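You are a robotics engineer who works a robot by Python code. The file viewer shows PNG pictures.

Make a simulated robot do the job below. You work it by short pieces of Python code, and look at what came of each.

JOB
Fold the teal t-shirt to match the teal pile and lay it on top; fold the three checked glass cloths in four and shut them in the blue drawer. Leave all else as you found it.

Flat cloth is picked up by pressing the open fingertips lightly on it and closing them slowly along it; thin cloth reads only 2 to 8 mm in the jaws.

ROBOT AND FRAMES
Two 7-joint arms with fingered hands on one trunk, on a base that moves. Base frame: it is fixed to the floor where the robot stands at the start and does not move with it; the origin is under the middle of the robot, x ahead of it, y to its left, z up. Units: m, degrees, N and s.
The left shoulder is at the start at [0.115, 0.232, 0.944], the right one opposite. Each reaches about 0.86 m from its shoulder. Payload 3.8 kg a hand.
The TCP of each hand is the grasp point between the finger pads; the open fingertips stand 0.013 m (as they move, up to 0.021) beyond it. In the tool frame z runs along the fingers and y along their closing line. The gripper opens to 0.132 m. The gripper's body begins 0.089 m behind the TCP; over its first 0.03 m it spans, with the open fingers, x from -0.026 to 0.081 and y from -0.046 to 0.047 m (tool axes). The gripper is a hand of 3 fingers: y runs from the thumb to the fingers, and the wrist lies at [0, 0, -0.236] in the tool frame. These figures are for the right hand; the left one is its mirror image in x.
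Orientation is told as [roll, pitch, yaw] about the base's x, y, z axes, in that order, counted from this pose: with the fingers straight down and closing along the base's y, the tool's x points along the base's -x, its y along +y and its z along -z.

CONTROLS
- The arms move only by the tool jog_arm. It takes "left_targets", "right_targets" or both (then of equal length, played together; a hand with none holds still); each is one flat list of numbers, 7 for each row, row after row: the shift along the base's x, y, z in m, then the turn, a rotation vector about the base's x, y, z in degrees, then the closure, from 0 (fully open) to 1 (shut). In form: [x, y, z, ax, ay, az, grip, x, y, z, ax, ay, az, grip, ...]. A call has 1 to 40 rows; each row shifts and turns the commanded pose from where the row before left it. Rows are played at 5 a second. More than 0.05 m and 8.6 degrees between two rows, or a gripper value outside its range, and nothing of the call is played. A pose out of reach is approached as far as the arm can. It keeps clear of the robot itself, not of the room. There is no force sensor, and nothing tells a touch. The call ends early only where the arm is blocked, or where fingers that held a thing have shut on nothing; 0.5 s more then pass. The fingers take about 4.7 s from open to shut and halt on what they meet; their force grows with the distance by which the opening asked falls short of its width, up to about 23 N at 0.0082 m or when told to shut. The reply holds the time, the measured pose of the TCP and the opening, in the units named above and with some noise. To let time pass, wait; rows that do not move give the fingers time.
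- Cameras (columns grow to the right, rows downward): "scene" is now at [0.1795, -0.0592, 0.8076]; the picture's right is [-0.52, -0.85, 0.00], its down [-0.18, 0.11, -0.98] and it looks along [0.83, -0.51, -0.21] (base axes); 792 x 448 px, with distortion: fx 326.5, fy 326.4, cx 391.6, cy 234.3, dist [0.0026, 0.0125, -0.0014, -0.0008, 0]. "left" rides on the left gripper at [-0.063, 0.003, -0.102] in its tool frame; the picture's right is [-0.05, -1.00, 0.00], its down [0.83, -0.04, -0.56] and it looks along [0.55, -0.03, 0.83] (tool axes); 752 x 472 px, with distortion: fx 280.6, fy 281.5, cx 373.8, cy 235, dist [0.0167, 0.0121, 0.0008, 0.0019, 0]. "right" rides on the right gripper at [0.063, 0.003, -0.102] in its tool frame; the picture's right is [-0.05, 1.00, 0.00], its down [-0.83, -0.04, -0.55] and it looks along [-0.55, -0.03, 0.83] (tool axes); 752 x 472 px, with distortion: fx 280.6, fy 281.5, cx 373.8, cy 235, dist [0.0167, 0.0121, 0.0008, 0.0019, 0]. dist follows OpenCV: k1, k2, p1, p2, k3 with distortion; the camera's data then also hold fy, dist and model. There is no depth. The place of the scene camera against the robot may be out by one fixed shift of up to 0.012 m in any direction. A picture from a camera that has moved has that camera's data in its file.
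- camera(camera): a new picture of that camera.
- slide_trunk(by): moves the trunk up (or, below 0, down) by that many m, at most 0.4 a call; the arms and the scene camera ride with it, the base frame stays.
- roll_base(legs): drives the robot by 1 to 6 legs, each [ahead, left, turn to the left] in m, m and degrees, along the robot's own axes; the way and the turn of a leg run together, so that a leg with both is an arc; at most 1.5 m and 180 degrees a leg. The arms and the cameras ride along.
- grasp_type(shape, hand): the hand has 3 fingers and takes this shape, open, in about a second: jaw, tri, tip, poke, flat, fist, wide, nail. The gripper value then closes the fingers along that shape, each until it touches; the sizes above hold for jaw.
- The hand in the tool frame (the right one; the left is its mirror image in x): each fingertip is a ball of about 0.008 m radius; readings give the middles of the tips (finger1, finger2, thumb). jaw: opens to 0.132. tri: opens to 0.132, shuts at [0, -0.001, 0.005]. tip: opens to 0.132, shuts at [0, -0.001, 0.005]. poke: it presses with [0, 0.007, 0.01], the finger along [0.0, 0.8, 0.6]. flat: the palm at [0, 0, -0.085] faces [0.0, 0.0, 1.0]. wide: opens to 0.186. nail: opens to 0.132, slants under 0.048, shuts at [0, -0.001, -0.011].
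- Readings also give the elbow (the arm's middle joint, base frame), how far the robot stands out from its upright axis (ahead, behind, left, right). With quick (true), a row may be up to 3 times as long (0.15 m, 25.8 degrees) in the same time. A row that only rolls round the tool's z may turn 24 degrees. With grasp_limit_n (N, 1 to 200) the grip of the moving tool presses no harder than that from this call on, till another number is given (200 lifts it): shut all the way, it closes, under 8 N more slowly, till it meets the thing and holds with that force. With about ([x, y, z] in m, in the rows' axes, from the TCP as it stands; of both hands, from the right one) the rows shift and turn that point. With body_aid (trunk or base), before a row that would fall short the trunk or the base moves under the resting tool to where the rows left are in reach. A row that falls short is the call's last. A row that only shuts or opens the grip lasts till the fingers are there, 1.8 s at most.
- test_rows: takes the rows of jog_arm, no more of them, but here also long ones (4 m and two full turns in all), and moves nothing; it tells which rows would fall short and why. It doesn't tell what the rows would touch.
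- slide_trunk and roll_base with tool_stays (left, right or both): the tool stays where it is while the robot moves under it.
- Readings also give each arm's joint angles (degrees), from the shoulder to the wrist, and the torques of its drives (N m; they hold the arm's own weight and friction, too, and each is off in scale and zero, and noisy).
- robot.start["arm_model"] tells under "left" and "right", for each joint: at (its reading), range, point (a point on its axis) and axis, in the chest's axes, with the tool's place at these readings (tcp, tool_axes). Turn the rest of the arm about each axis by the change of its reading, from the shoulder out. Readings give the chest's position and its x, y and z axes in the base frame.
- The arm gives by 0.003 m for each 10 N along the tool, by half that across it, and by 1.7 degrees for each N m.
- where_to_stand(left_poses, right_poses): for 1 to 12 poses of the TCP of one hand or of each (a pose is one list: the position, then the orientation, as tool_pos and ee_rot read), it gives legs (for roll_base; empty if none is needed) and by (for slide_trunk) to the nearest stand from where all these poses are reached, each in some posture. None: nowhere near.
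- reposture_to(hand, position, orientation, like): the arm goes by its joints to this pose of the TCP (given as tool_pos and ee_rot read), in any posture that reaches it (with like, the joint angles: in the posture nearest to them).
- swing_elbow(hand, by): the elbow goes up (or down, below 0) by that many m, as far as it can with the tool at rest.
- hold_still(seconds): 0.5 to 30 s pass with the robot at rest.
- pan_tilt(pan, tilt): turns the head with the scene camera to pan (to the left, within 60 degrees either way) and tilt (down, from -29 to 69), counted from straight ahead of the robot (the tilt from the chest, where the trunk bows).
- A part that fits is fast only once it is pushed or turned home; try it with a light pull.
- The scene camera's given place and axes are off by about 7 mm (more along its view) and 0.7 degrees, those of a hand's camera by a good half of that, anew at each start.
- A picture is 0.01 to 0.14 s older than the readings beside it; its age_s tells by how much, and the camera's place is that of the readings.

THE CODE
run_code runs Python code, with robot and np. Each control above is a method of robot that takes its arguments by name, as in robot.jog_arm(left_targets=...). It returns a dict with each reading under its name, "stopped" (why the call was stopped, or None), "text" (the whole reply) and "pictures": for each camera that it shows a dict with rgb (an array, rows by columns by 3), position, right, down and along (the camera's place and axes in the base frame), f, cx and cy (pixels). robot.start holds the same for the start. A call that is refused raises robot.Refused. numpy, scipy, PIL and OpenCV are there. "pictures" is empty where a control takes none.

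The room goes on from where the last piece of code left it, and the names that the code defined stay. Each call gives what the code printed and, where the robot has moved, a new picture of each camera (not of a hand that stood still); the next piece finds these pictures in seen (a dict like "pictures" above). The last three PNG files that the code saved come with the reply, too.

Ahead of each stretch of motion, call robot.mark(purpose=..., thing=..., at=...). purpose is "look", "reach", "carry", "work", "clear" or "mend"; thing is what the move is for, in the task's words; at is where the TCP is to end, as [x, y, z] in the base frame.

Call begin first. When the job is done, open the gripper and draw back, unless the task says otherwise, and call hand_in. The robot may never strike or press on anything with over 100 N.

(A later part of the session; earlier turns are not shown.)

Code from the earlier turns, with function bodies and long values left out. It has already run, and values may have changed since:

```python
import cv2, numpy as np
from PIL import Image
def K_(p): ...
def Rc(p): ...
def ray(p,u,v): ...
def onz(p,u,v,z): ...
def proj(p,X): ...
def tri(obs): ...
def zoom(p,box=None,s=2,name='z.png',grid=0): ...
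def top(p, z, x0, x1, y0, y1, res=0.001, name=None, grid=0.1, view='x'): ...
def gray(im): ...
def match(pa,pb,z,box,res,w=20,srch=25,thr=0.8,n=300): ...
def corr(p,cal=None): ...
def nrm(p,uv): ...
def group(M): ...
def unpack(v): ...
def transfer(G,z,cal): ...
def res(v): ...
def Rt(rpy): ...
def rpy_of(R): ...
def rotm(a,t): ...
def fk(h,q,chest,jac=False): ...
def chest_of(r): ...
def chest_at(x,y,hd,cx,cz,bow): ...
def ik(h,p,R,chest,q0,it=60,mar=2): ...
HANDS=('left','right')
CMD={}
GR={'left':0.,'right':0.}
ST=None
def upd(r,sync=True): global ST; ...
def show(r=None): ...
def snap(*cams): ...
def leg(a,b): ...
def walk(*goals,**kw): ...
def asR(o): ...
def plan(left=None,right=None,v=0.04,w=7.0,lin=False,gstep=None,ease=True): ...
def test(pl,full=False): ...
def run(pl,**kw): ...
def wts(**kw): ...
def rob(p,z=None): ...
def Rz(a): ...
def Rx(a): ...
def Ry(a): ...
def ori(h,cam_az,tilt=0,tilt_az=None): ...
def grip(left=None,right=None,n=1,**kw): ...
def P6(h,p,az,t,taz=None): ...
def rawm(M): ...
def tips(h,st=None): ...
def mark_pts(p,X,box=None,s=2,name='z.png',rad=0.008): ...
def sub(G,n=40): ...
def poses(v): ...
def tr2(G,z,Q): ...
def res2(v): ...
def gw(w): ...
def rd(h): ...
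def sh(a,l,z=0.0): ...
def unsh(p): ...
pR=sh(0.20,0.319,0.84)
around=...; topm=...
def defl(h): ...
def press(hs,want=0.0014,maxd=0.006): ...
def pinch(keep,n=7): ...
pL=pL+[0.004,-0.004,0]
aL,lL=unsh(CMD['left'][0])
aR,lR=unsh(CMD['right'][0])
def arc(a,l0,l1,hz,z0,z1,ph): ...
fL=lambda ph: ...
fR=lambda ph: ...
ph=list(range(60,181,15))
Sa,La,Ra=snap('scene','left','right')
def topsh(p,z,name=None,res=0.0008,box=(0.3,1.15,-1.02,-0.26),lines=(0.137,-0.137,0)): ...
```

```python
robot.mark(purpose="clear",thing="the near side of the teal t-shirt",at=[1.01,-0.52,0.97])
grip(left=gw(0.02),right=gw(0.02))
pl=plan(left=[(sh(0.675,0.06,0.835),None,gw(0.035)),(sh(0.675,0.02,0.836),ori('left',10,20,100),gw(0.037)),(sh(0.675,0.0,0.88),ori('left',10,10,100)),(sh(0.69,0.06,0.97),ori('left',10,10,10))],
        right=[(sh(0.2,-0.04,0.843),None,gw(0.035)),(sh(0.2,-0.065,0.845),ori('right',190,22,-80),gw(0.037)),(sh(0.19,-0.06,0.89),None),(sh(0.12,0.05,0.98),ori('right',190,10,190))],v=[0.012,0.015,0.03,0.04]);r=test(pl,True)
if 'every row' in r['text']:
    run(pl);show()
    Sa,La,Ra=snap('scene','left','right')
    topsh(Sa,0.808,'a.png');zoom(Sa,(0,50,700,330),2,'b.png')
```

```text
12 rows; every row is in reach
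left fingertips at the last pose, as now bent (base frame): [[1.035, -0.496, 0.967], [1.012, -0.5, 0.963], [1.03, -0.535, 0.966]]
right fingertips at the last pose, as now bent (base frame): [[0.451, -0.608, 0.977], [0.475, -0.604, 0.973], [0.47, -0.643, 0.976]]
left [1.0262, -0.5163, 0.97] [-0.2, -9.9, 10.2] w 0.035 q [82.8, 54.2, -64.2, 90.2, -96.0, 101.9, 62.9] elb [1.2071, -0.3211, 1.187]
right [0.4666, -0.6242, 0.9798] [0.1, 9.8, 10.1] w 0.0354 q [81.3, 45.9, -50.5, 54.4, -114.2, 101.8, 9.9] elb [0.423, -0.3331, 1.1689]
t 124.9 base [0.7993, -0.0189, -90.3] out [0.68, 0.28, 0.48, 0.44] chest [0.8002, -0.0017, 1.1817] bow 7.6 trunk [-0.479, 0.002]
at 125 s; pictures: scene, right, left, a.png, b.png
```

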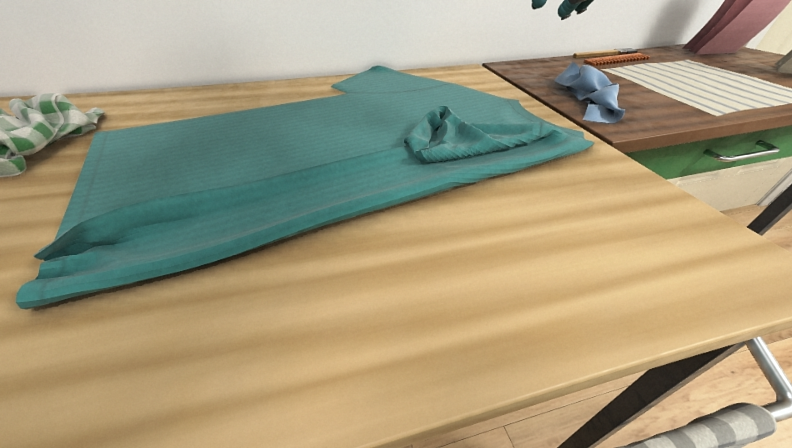

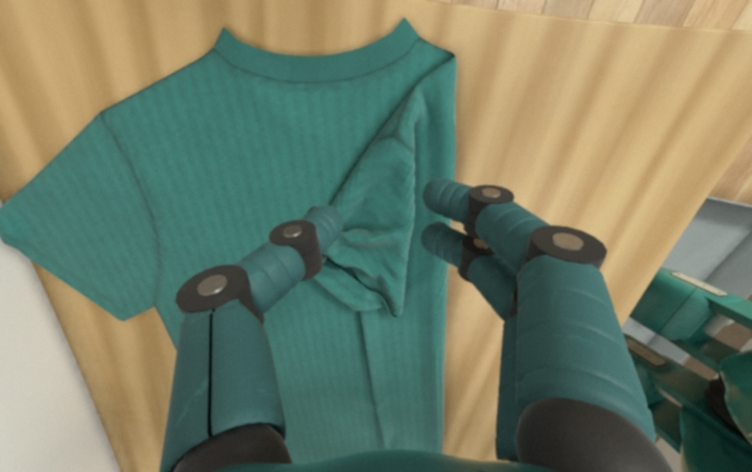

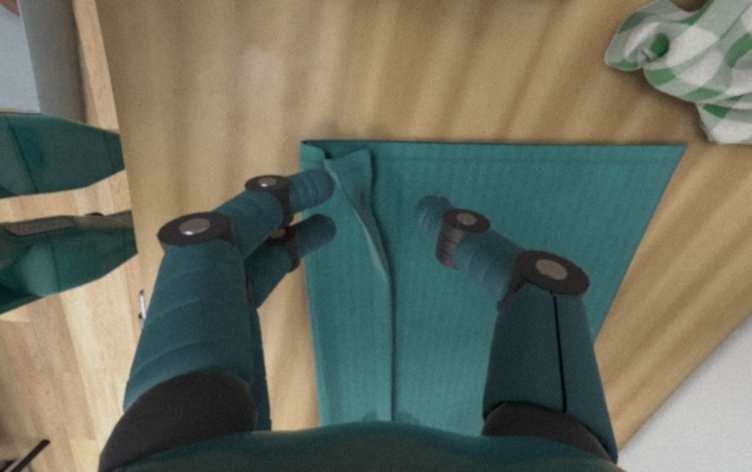

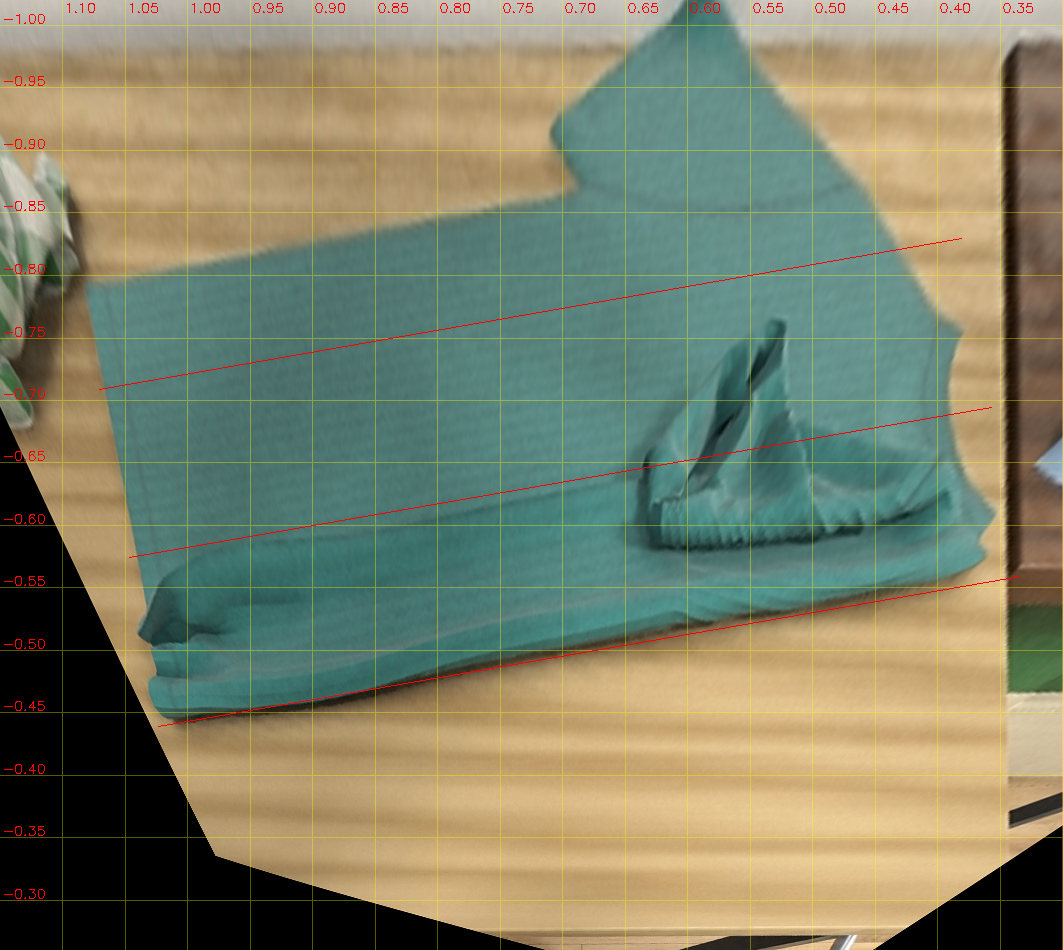

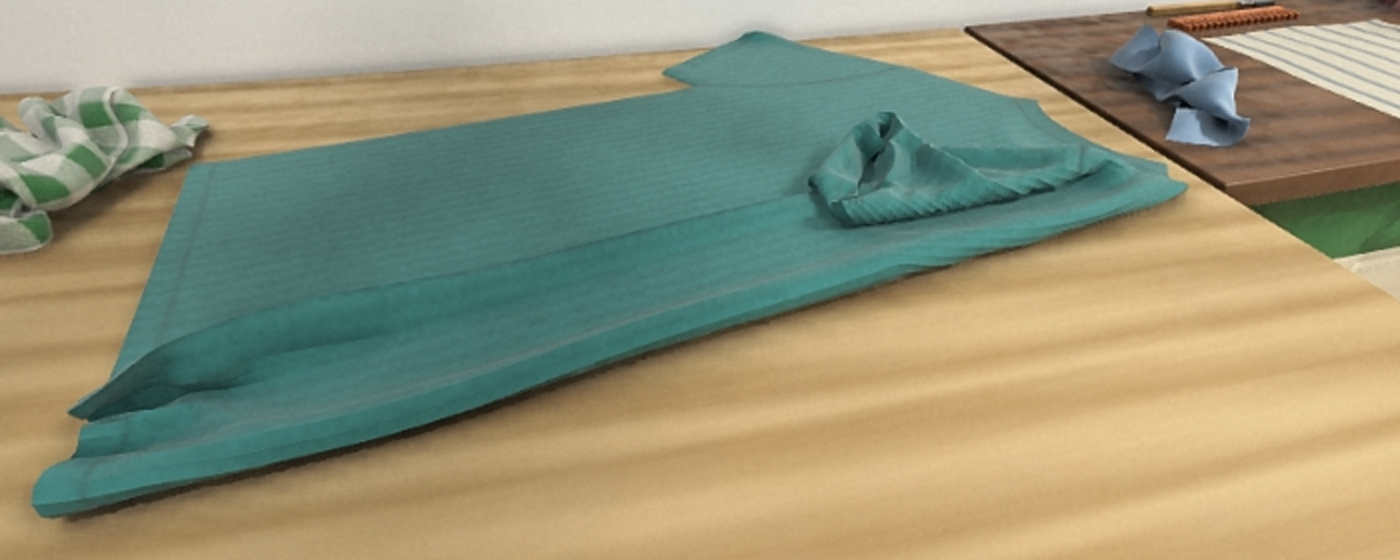

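```python
S11,L11,R11=Sa,La,Ra
zoom(Sa,(380,85,620,195),7,'a.png',10)
zoom(Ra,(280,20,480,340),4,'b.png',10)
Image.fromarray(np.hstack([cv2.resize(La['rgb'][120:300,280:440],None,fx=5,fy=5,interpolation=cv2.INTER_CUBIC),cv2.resize(Sa['rgb'][170:350,0:160],None,fx=5,fy=5,interpolation=cv2.INTER_CUBIC)])).save('c.png')
```

```text
at 125 s; pictures: a.png, b.png, c.png
```

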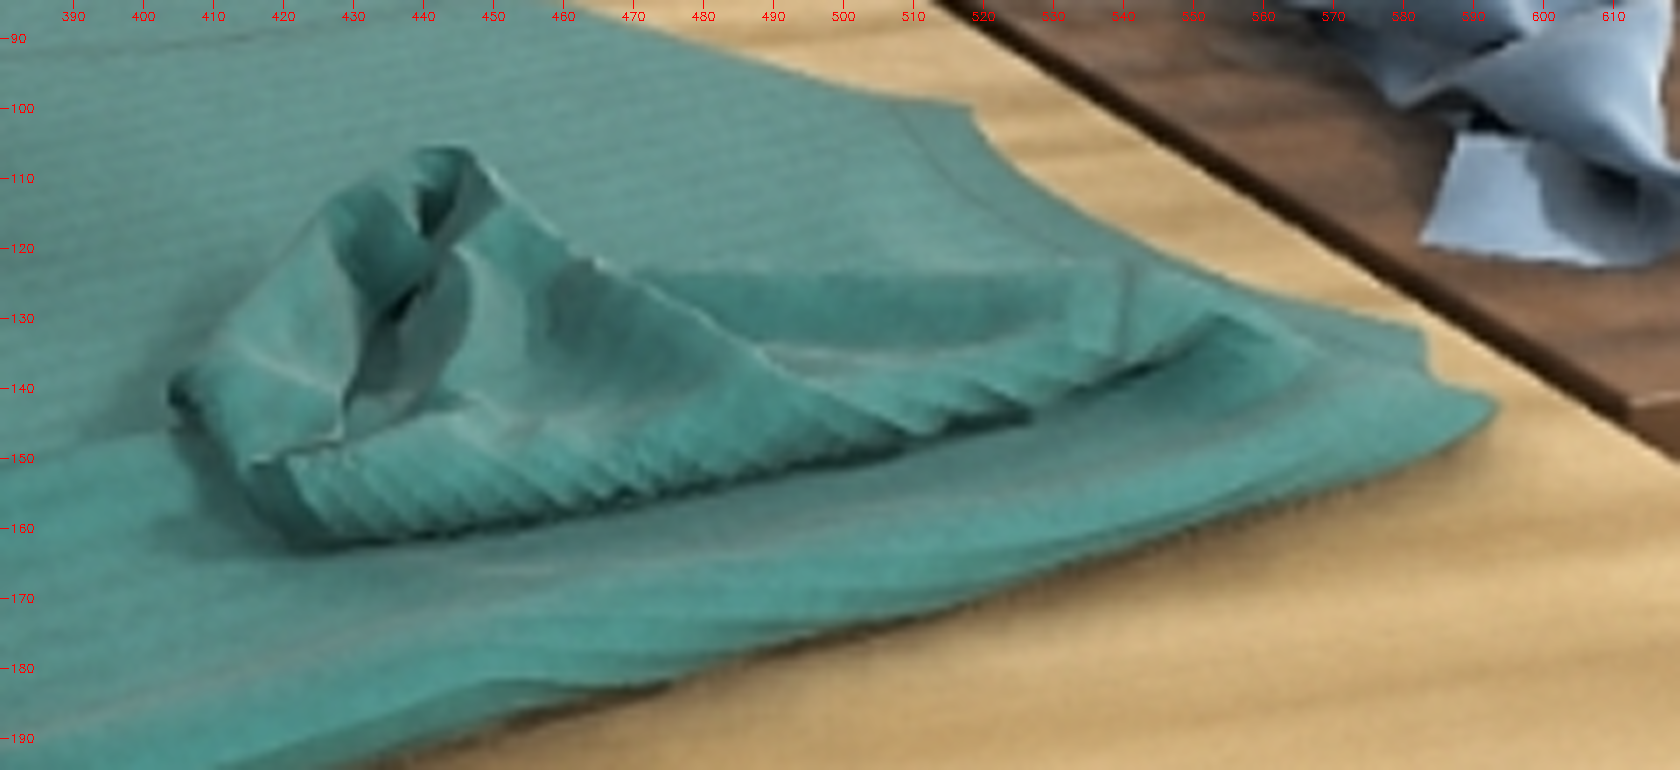

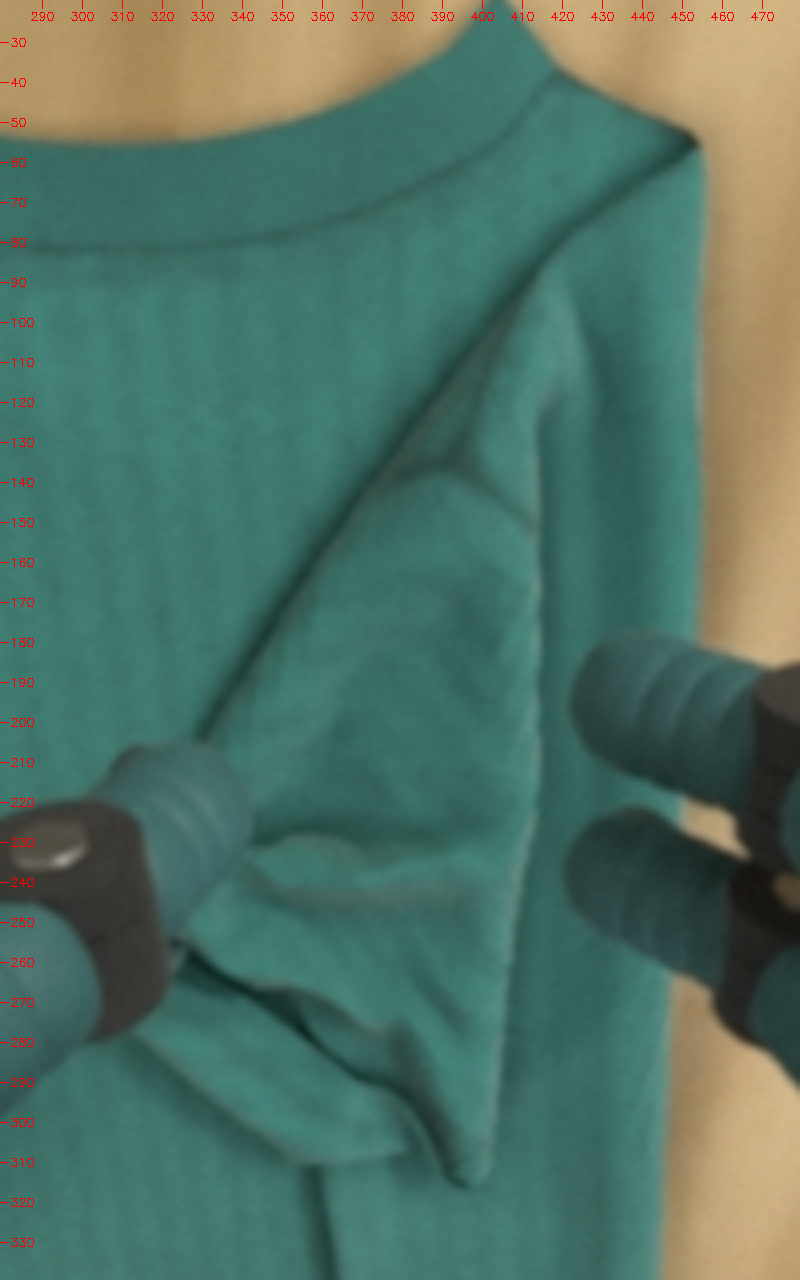

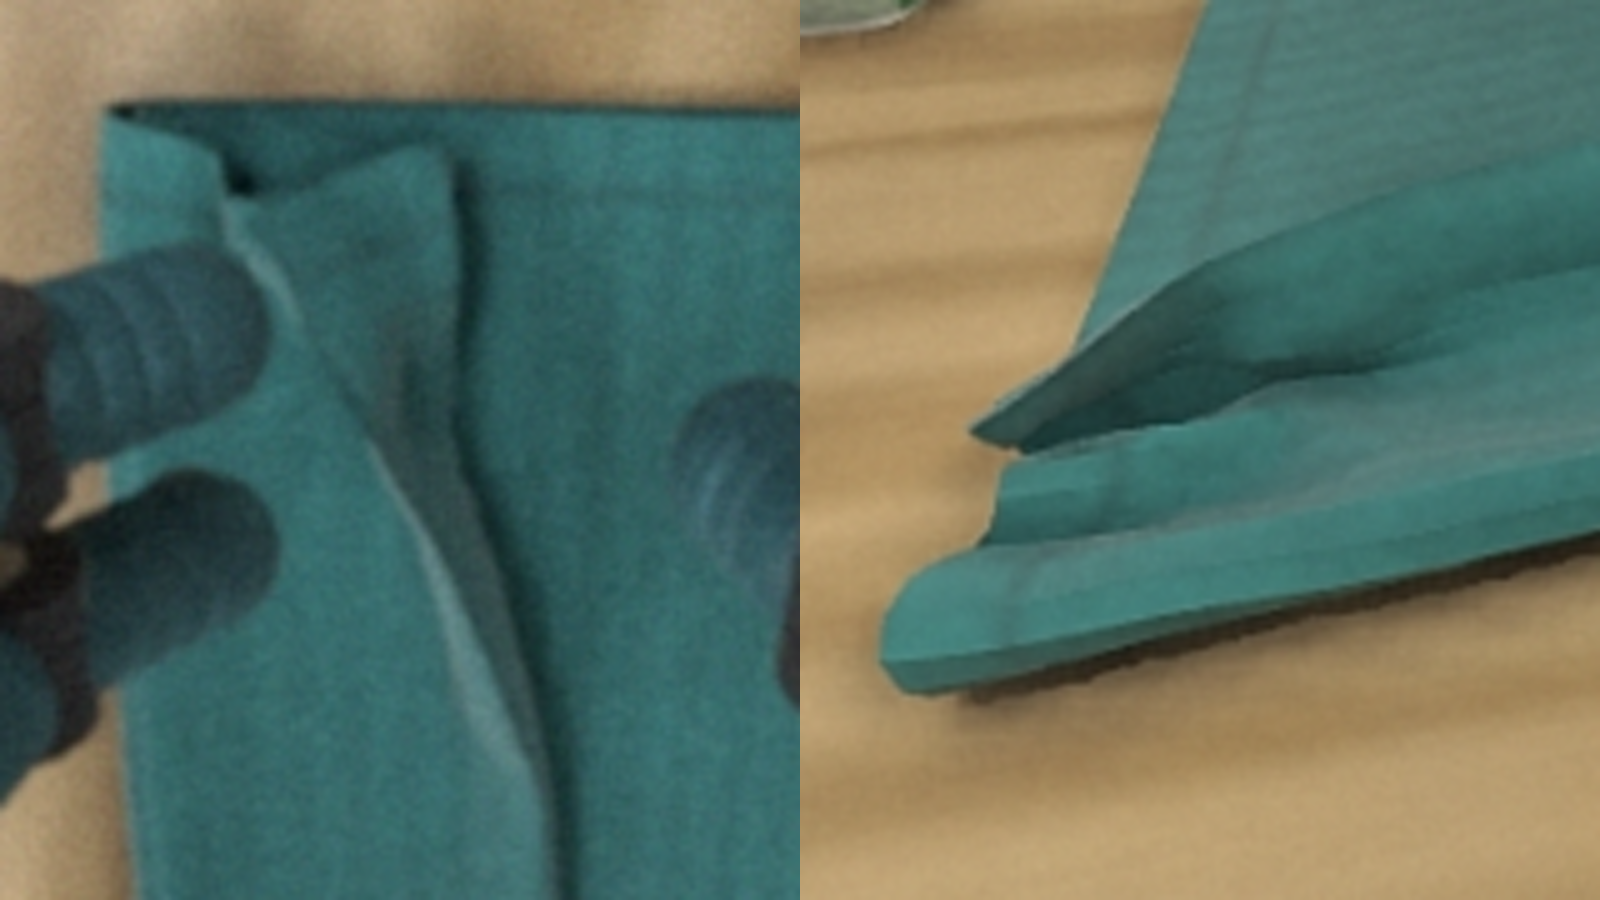

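```python
def T(*o):
    X,e=tri(o);print(X,'sh',unsh(X),[x.tolist() for x in e]);return X
hc=T((S11,34,256),(L11,325,160))
T((S11,18,298),(L11,301,142))
sc_=T((S11,416,151),(R11,397,315))
T((S11,404,141),(R11,358,311))
T((S11,593,142),(R11,454,55))
T((S11,582,131.5),(R11,404,18))
T((S11,518,100),(R11,224,27))
print(unsh(onz(S11,443,106,0.845)),unsh(onz(S11,443,106,0.835)))
a=topsh(L11,0.808,None,0.0006,(0.8,1.15,-0.85,-0.35));b=topsh(R11,0.81,None,0.0006,(0.3,0.8,-0.95,-0.45))
Image.fromarray(np.hstack([a[:830],b[:830]])).save('a.png')
```

```text
[ 1.0164 -0.4796  0.8306] sh [0.6865 0.0978] [[-7.2, 3.8], [3.1, 4.7]]
[ 1.0254 -0.4524  0.8123] sh [0.7    0.1231] [[-6.4, 3.3], [2.6, 3.6]]
[ 0.6404 -0.5792  0.8295] sh [0.2989 0.0643] [[0.2, 0.1], [-0.1, 0.2]]
[ 0.644  -0.6254  0.8227] sh [0.2945 0.0182] [[-0.8, -0.7], [0.7, -1.0]]
[ 0.3691 -0.5702  0.8113] sh [0.0332 0.1199] [[-0.7, 0.0], [0.9, -0.8]]
[ 0.3473 -0.6171  0.8037] sh [0.0037 0.0774] [[-0.5, -0.0], [0.7, -0.7]]
[ 0.3719 -0.7686  0.8022] sh [ 0.0018 -0.0761] [[-0.8, -0.3], [1.2, -1.6]]
[ 0.2104 -0.0166] [ 0.1958 -0.0382]
at 125 s; pictures: a.png
```

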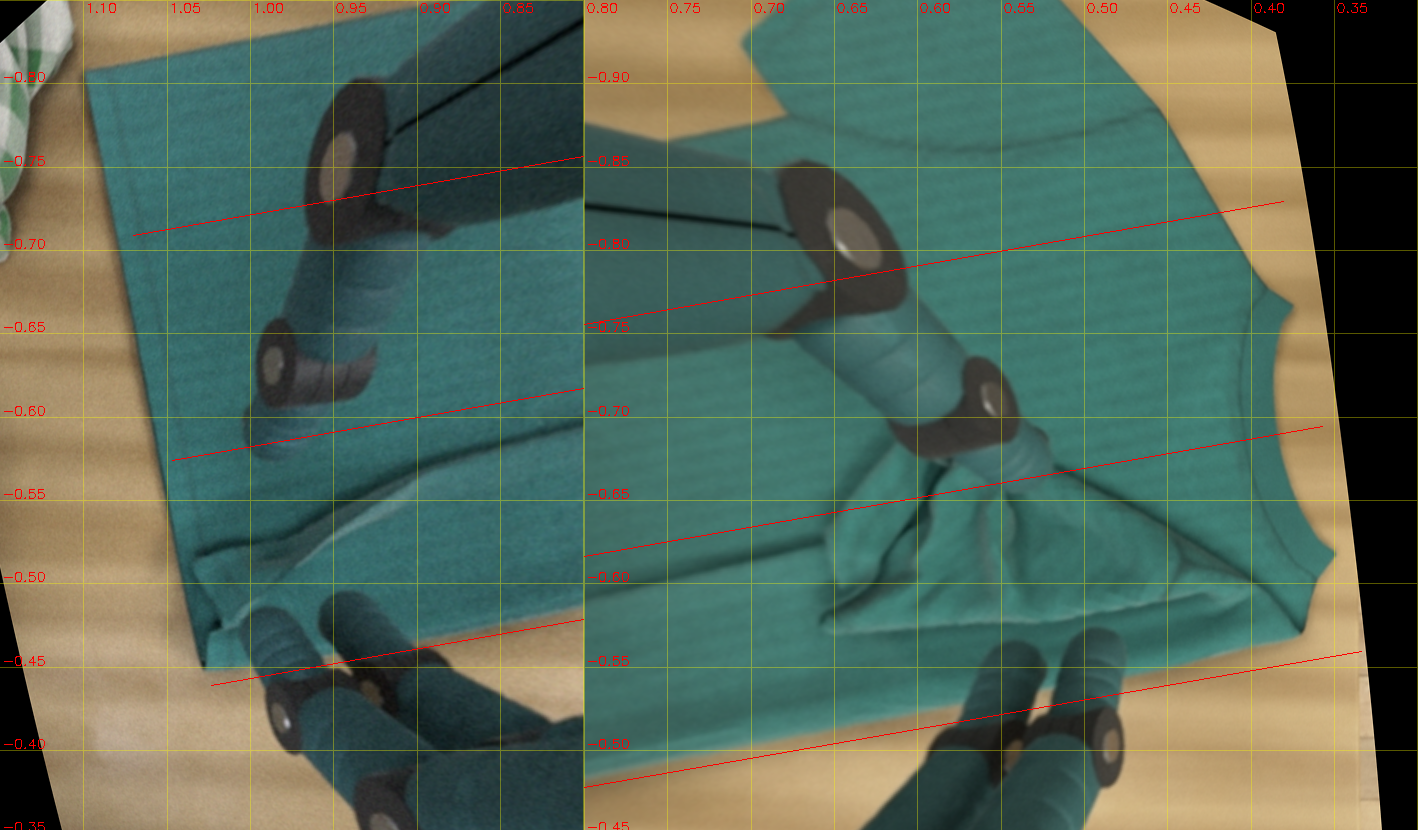

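```python
robot.mark(purpose="mend",thing="the bunched sleeve and the curled hem corner of the teal t-shirt",at=[float(x) for x in sh(0.235,0.015,0.83)])
pl=plan(left=[(sh(0.68,0.13,0.89),ori('left',10,0),0.93),(sh(0.68,0.135,0.836),ori('left',10,0),1.0)],right=[(sh(0.2,0.03,0.93),ori('right',-110,12),gw(0.045)),(sh(0.235,0.02,0.88),ori('right',-80,12),gw(0.05))],v=[0.03,0.02],w=8);r=test(pl,True)
if 'every row' in r['text']:
    run(pl);show()
    Sa,La,Ra=snap('scene','left','right')
    zoom(Ra,(220,100,560,360),4,'a.png',20);zoom(La,(220,60,560,360),3,'b.png',20)
```

```text
13 rows; every row is in reach
left fingertips at the last pose, as now bent (base frame): [[1.01, -0.416, 0.831], [0.987, -0.42, 0.83], [1.008, -0.47, 0.832]]
right fingertips at the last pose, as now bent (base frame): [[0.562, -0.651, 0.877], [0.558, -0.628, 0.872], [0.612, -0.63, 0.876]]
left [1.0039, -0.4441, 0.8361] [0.0, 0.1, 10.1] w 0.0 q [64.2, 57.9, -65.2, 106.4, -104.8, 83.3, 71.5] elb [1.2491, -0.278, 1.1141]
right [0.5857, -0.6338, 0.8793] [0.0, 11.6, 100.3] w 0.0486 q [73.7, 42.4, -57.8, 65.9, -109.4, 79.3, -64.7] elb [0.429, -0.3279, 1.119]
t 128.0 base [0.7992, -0.0188, -90.3] out [0.68, 0.28, 0.52, 0.44] chest [0.8001, -0.0014, 1.1818] bow 7.6 trunk [-0.479, 0.002]
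at 128 s; pictures: scene, right, left, a.png, b.png
```

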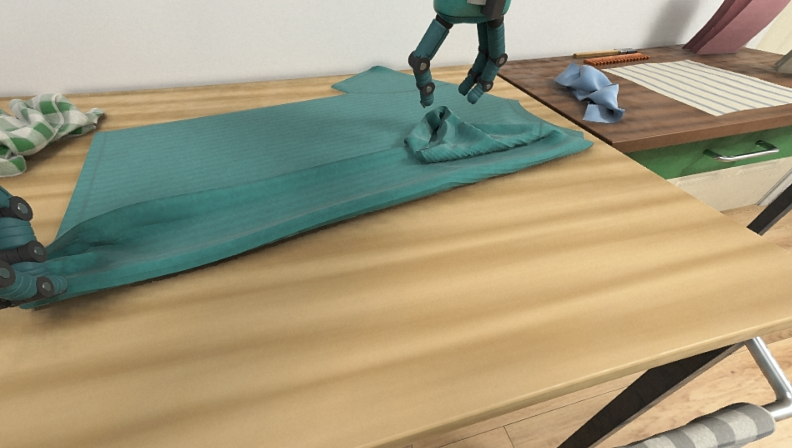

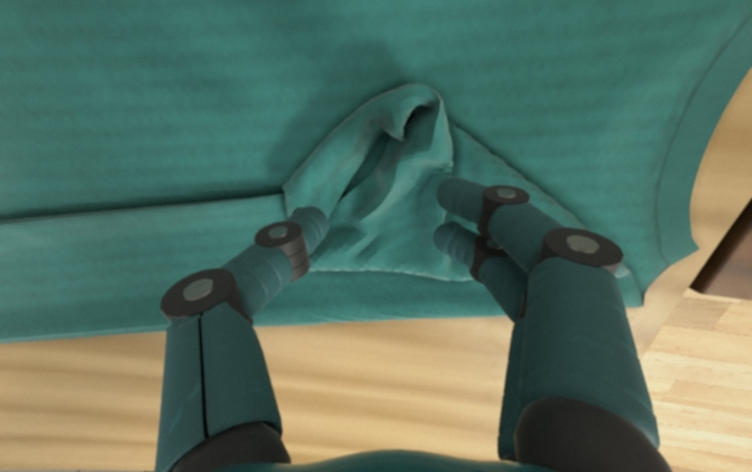

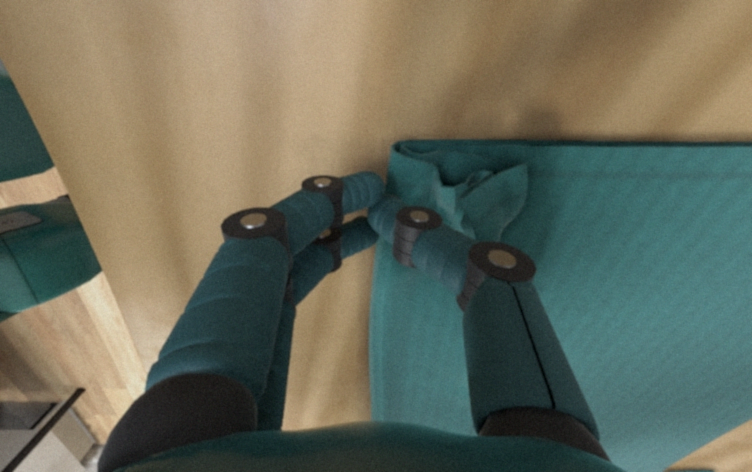

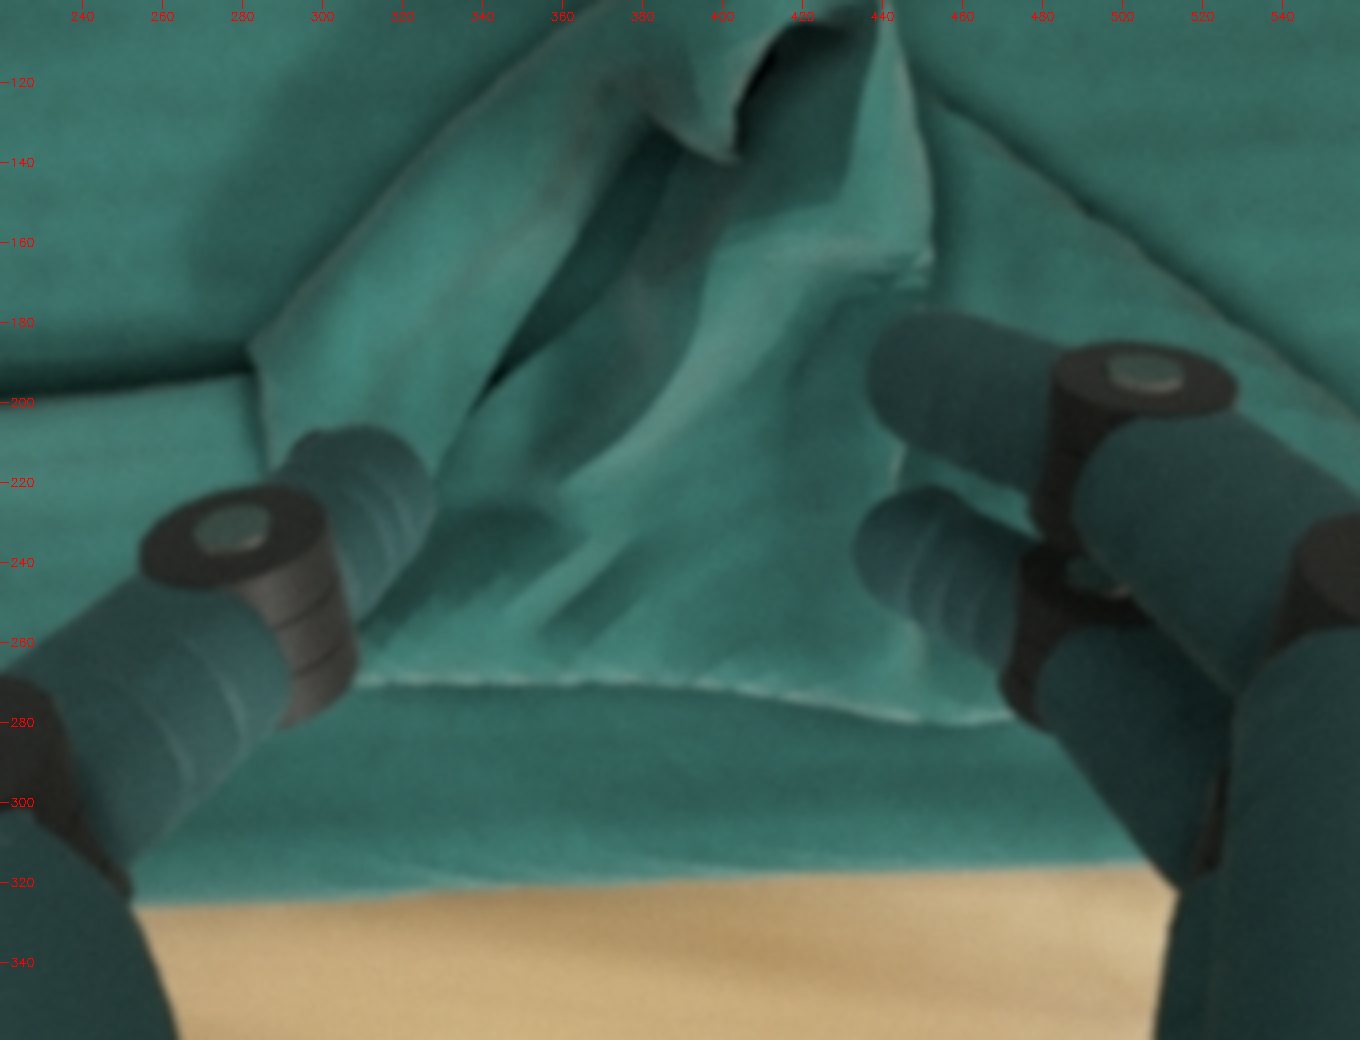

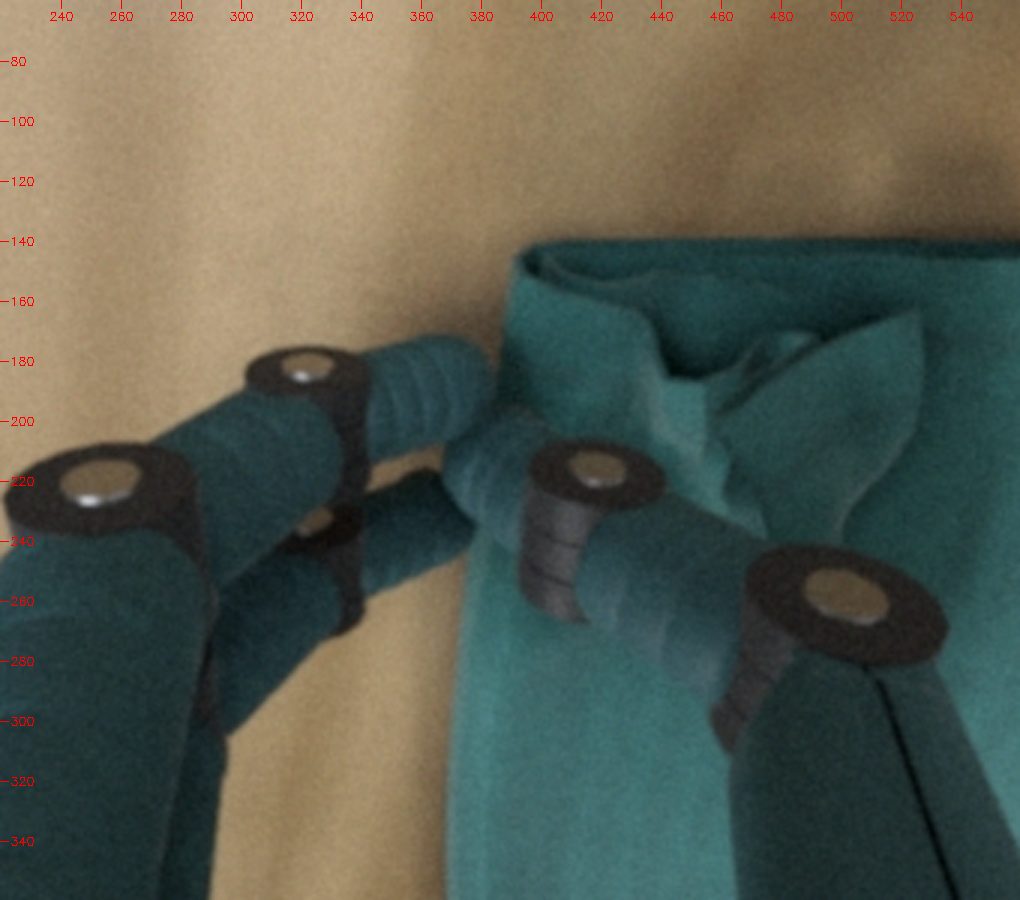

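```python
X1=T((Sa,445,121),(Ra,402,160));X2=T((Sa,442,140),(Ra,368,215));X3=T((Sa,443,106),(Ra,420,84));X4=T((Sa,464,122),(Ra,451,165))
```

```text
[ 0.5727 -0.6559  0.8298] sh [0.219  0.0004] [[-2.1, 0.2], [4.6, 2.7]]
[ 0.59   -0.617   0.8204] sh [0.2428 0.0358] [[-1.0, 0.1], [1.9, 1.1]]
[ 0.5667 -0.6933  0.8378] sh [ 0.2067 -0.0353] [[-4.8, 0.1], [12.4, 8.2]]
[ 0.5414 -0.6558  0.8242] sh [0.1882 0.0059] [[-2.4, 0.6], [5.2, 3.0]]
at 128 s; pictures: none, as the robot has not moved
```

```python
run(plan(right=[(sh(0.218,0.012,0.85),ori('right',-80,14),gw(0.04)),(sh(0.218,0.012,0.826),None)],v=0.015))
grip(right=1.0,n=3);rd('right')
pl=plan(left=[(sh(0.68,0.095,0.833),),(sh(0.68,0.055,0.827),),(sh(0.68,0.015,0.821),)],right=[(sh(0.22,-0.015,0.838),ori('right',-80,18)),(sh(0.222,-0.05,0.836),ori('right',-80,24)),(sh(0.222,-0.085,0.826),ori('right',-80,30))],v=0.012);r=test(pl,True)
run(pl);rd('left');rd('right')
Sa,La,Ra=snap('scene','left','right');zoom(Sa,(0,50,700,330),2,'b.png')
```

```text
right cmd [ 0.5697 -0.6447  0.826 ] meas [0.5699, -0.6444, 0.8255] [0.1, 13.7, 100.0] w 0.0129 tq [21.07, 5.81, 4.7, 2.06, -0.15, -0.28, 0.1] tips [[0.0129, 0.0083, 0.0023], [-0.0126, 0.0091, 0.0007], [-0.0004, -0.0036, -0.0007]]
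12 rows; every row is in reach
left fingertips at the last pose, as now bent (base frame): [[1.035, -0.557, 0.816], [1.011, -0.56, 0.816], [1.025, -0.566, 0.818]]
right fingertips at the last pose, as now bent (base frame): [[0.585, -0.752, 0.83], [0.579, -0.732, 0.817], [0.594, -0.738, 0.826]]
left cmd [ 1.0243 -0.5623  0.821 ] meas [1.0239, -0.5624, 0.8211] [0.0, 0.1, 10.1] w 0.0 tq [12.63, 6.41, 6.42, 0.77, -0.01, -0.01, -0.02] tips [[-0.0113, 0.0014, 0.0038], [0.0119, 0.0021, 0.0043], [-0.0006, -0.0003, 0.0019]]
right cmd [ 0.5903 -0.7396  0.826 ] meas [0.5909, -0.7391, 0.8258] [0.2, 29.8, 100.3] w 0.0059 tq [21.97, 5.81, 3.23, 2.77, -0.28, -0.59, 0.14] tips [[0.0116, 0.0081, 0.0027], [-0.012, 0.0083, 0.004], [0.0, -0.0041, -0.0002]]
at 135 s; pictures: scene, right, left, b.png
```

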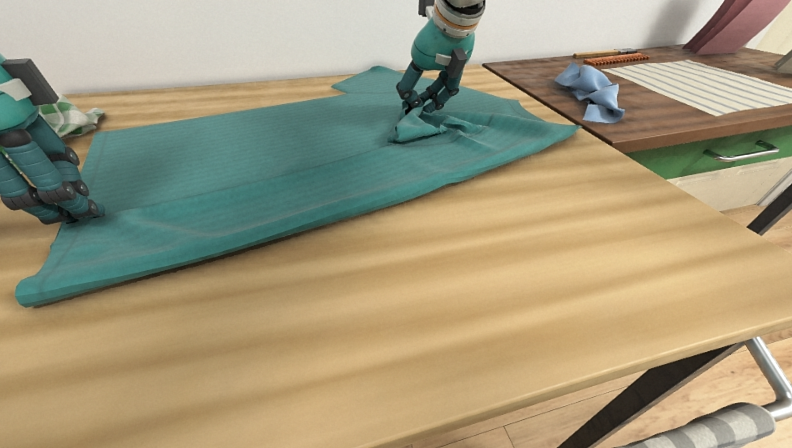

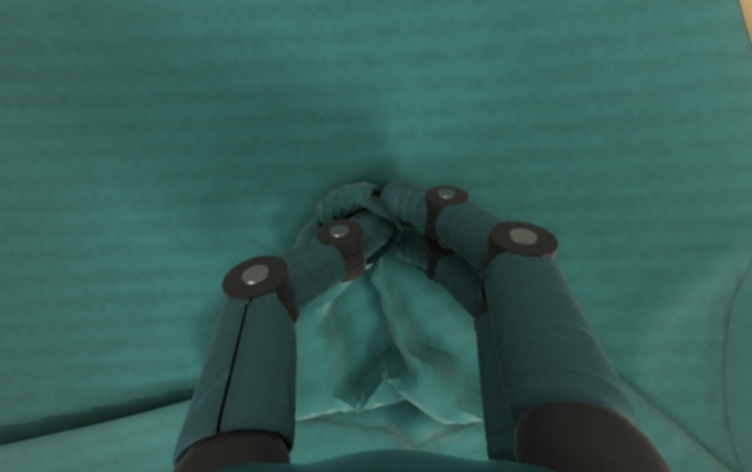

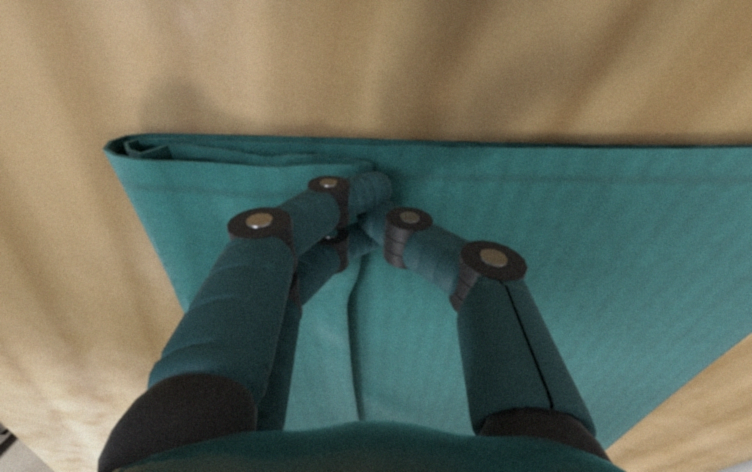

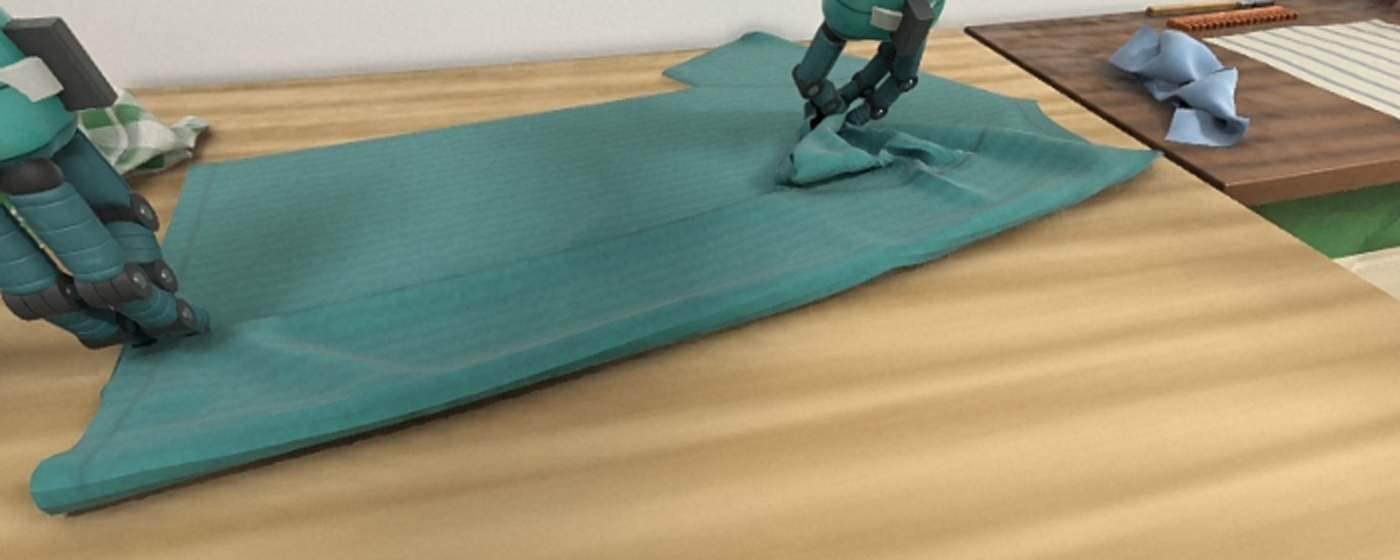

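```python
robot.mark(purpose="clear",thing="the sleeve of the teal t-shirt",at=[float(x) for x in sh(0.11,0.06,0.95)])
grip(right=gw(0.045))
pl=plan(left=[(sh(0.68,0.02,0.87),None,gw(0.02)),(sh(0.68,0.09,0.94),ori('left',10,5),gw(0.037))],right=[(sh(0.215,-0.075,0.87),ori('right',-80,28)),(sh(0.12,0.05,0.96),ori('right',-125,12),gw(0.037))],v=[0.025,0.04],w=8);run(pl);show()
S12,L12,R12=snap('scene','left','right');topsh(S12,0.806,'a.png');zoom(S12,(330,60,630,210),5,'b.png',10)
```

```text
left [1.0115, -0.4878, 0.9401] [0.1, -4.6, 10.1] w 0.0371 q [76.7, 56.7, -62.0, 98.4, -96.0, 96.5, 67.2] elb [1.2272, -0.3058, 1.167]
right [0.4665, -0.6236, 0.9597] [-0.1, 11.7, 54.7] w 0.0391 q [75.5, 52.9, -51.7, 67.9, -111.3, 92.1, -28.1] elb [0.3831, -0.3081, 1.1569]
t 138.0 base [0.7992, -0.0188, -90.3] out [0.66, 0.28, 0.5, 0.49] chest [0.7999, -0.0009, 1.182] bow 7.5 trunk [-0.479, 0.002]
at 138 s; pictures: scene, right, left, a.png, b.png
```

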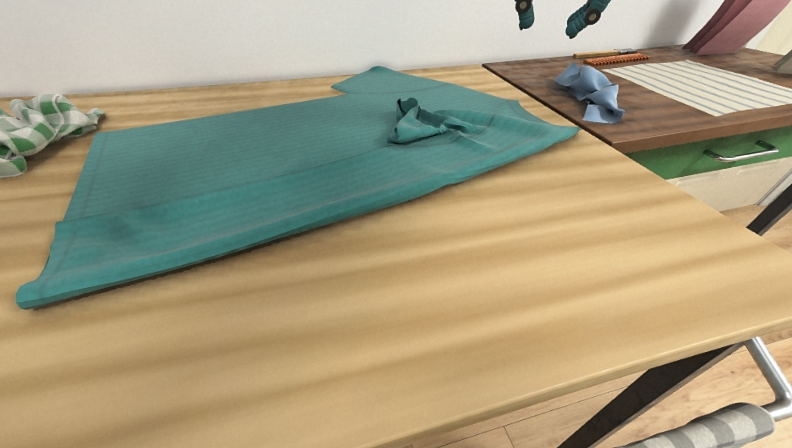

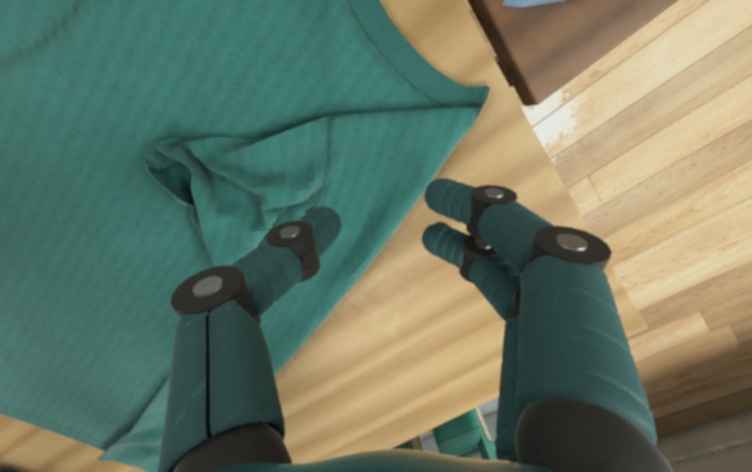

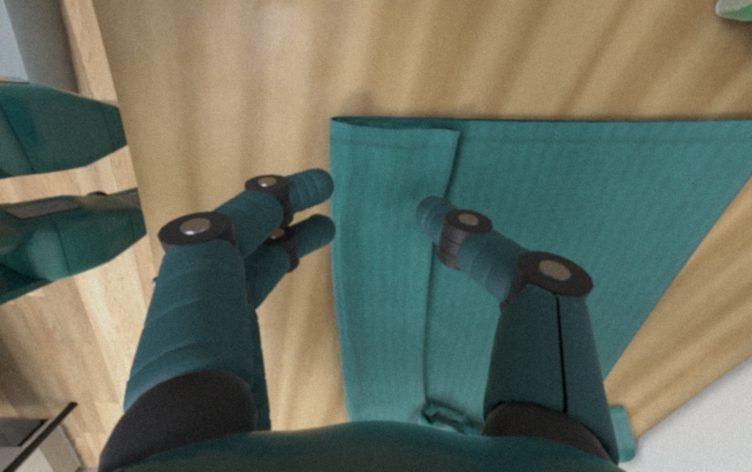

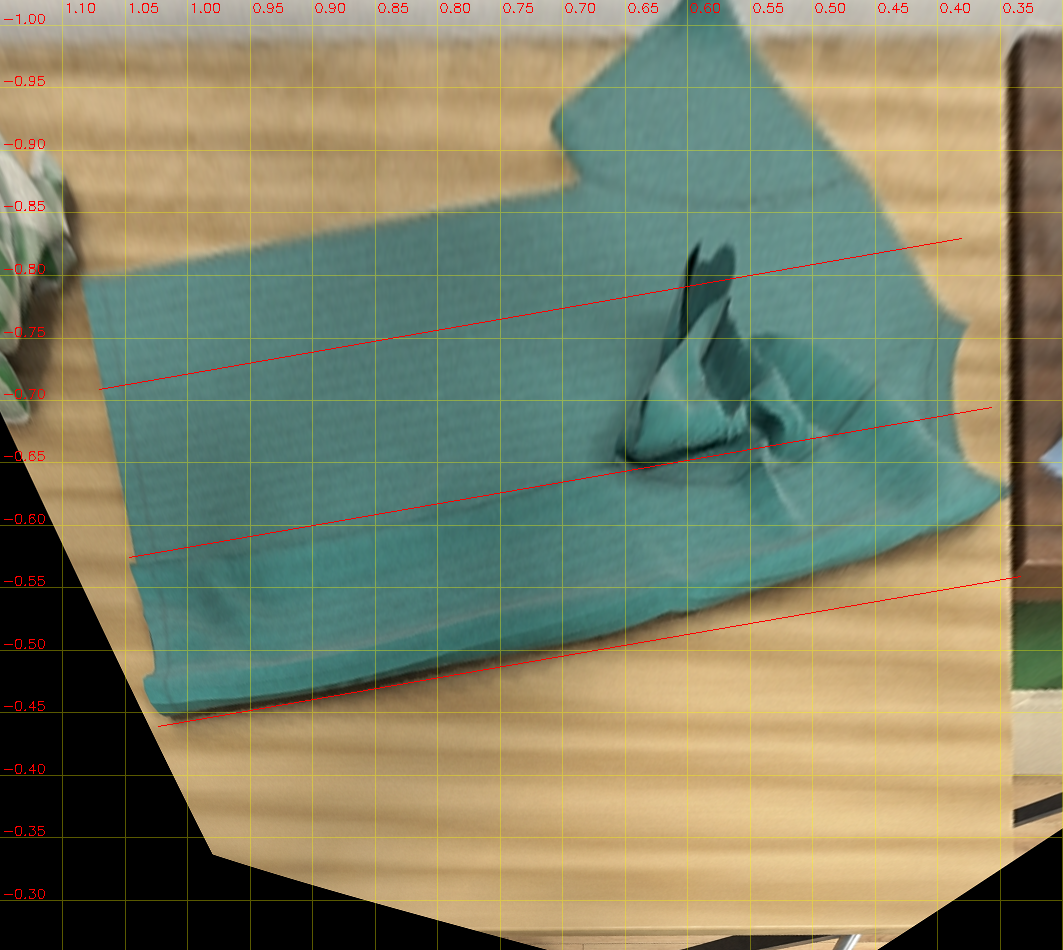

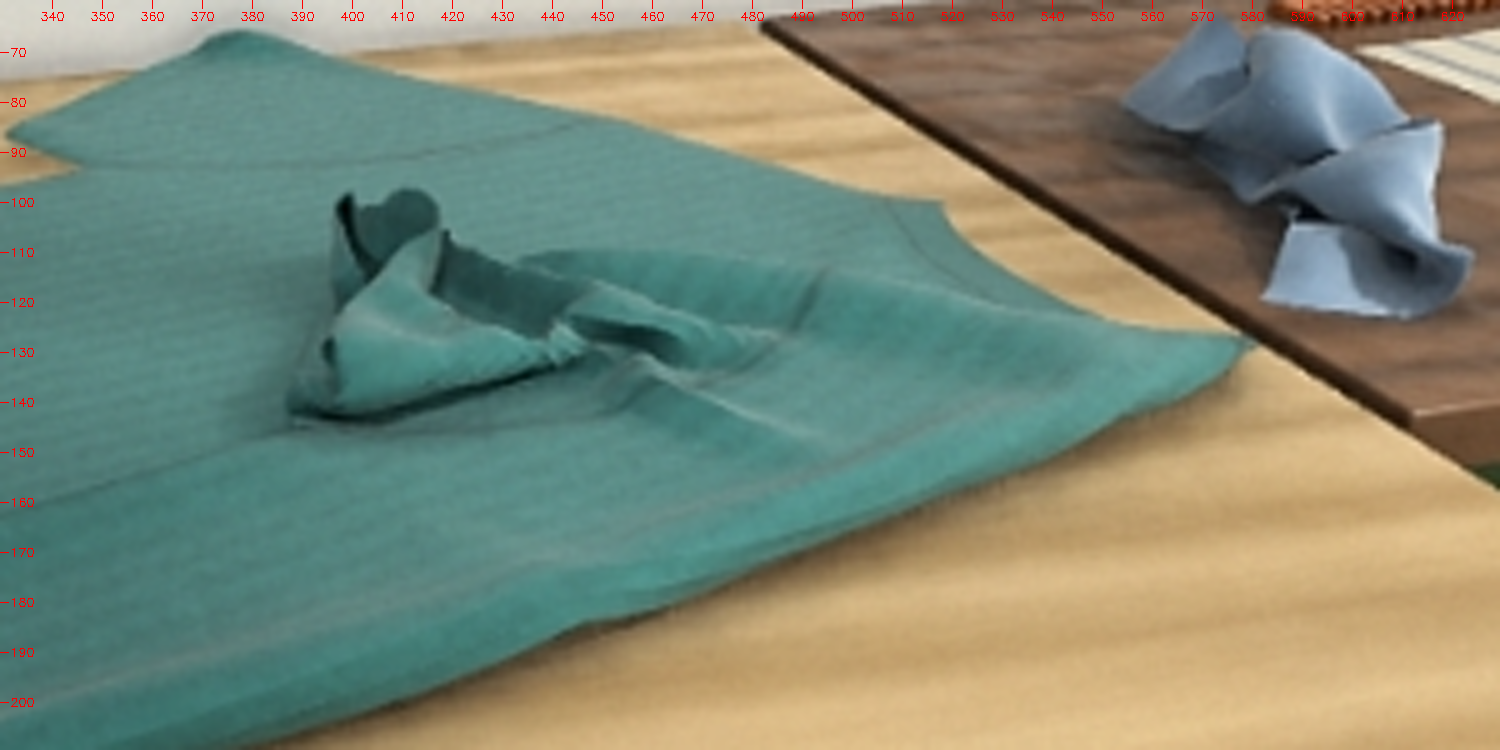

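```python
pL=sh(0.665,0.121,0.85);pR=sh(0.088,0.045,0.85)
robot.mark(purpose="reach",thing="the folded edge of the teal t-shirt, to draw it within reach",at=[float(pR[0]),float(pR[1]),0.818])
pl=plan(left=[(pL+[0,0,0.03],ori('left',10,0)),(pL,ori('left',10,0),gw(0.037))],right=[(pR+[0,0,0.04],ori('right',-160,3)),(pR,ori('right',190,0),gw(0.037))],v=0.025,w=8);r=test(pl,True);run(pl)
La,Ra=snap('left','right')
Image.fromarray(np.hstack([topm(La,0.81,around(pL),0.0003,tips('left'))[:600,:600],topm(Ra,0.81,around(pR),0.0003,tips('right'))[:600,:600]])).save('a.png')
```

```text
8 rows; every row is in reach
left fingertips at the last pose, as now bent (base frame): [[0.998, -0.431, 0.845], [0.975, -0.436, 0.845], [0.996, -0.487, 0.846]]
right fingertips at the last pose, as now bent (base frame): [[0.42, -0.61, 0.844], [0.443, -0.606, 0.845], [0.441, -0.662, 0.845]]
at 140 s; pictures: scene, right, left, a.png
```

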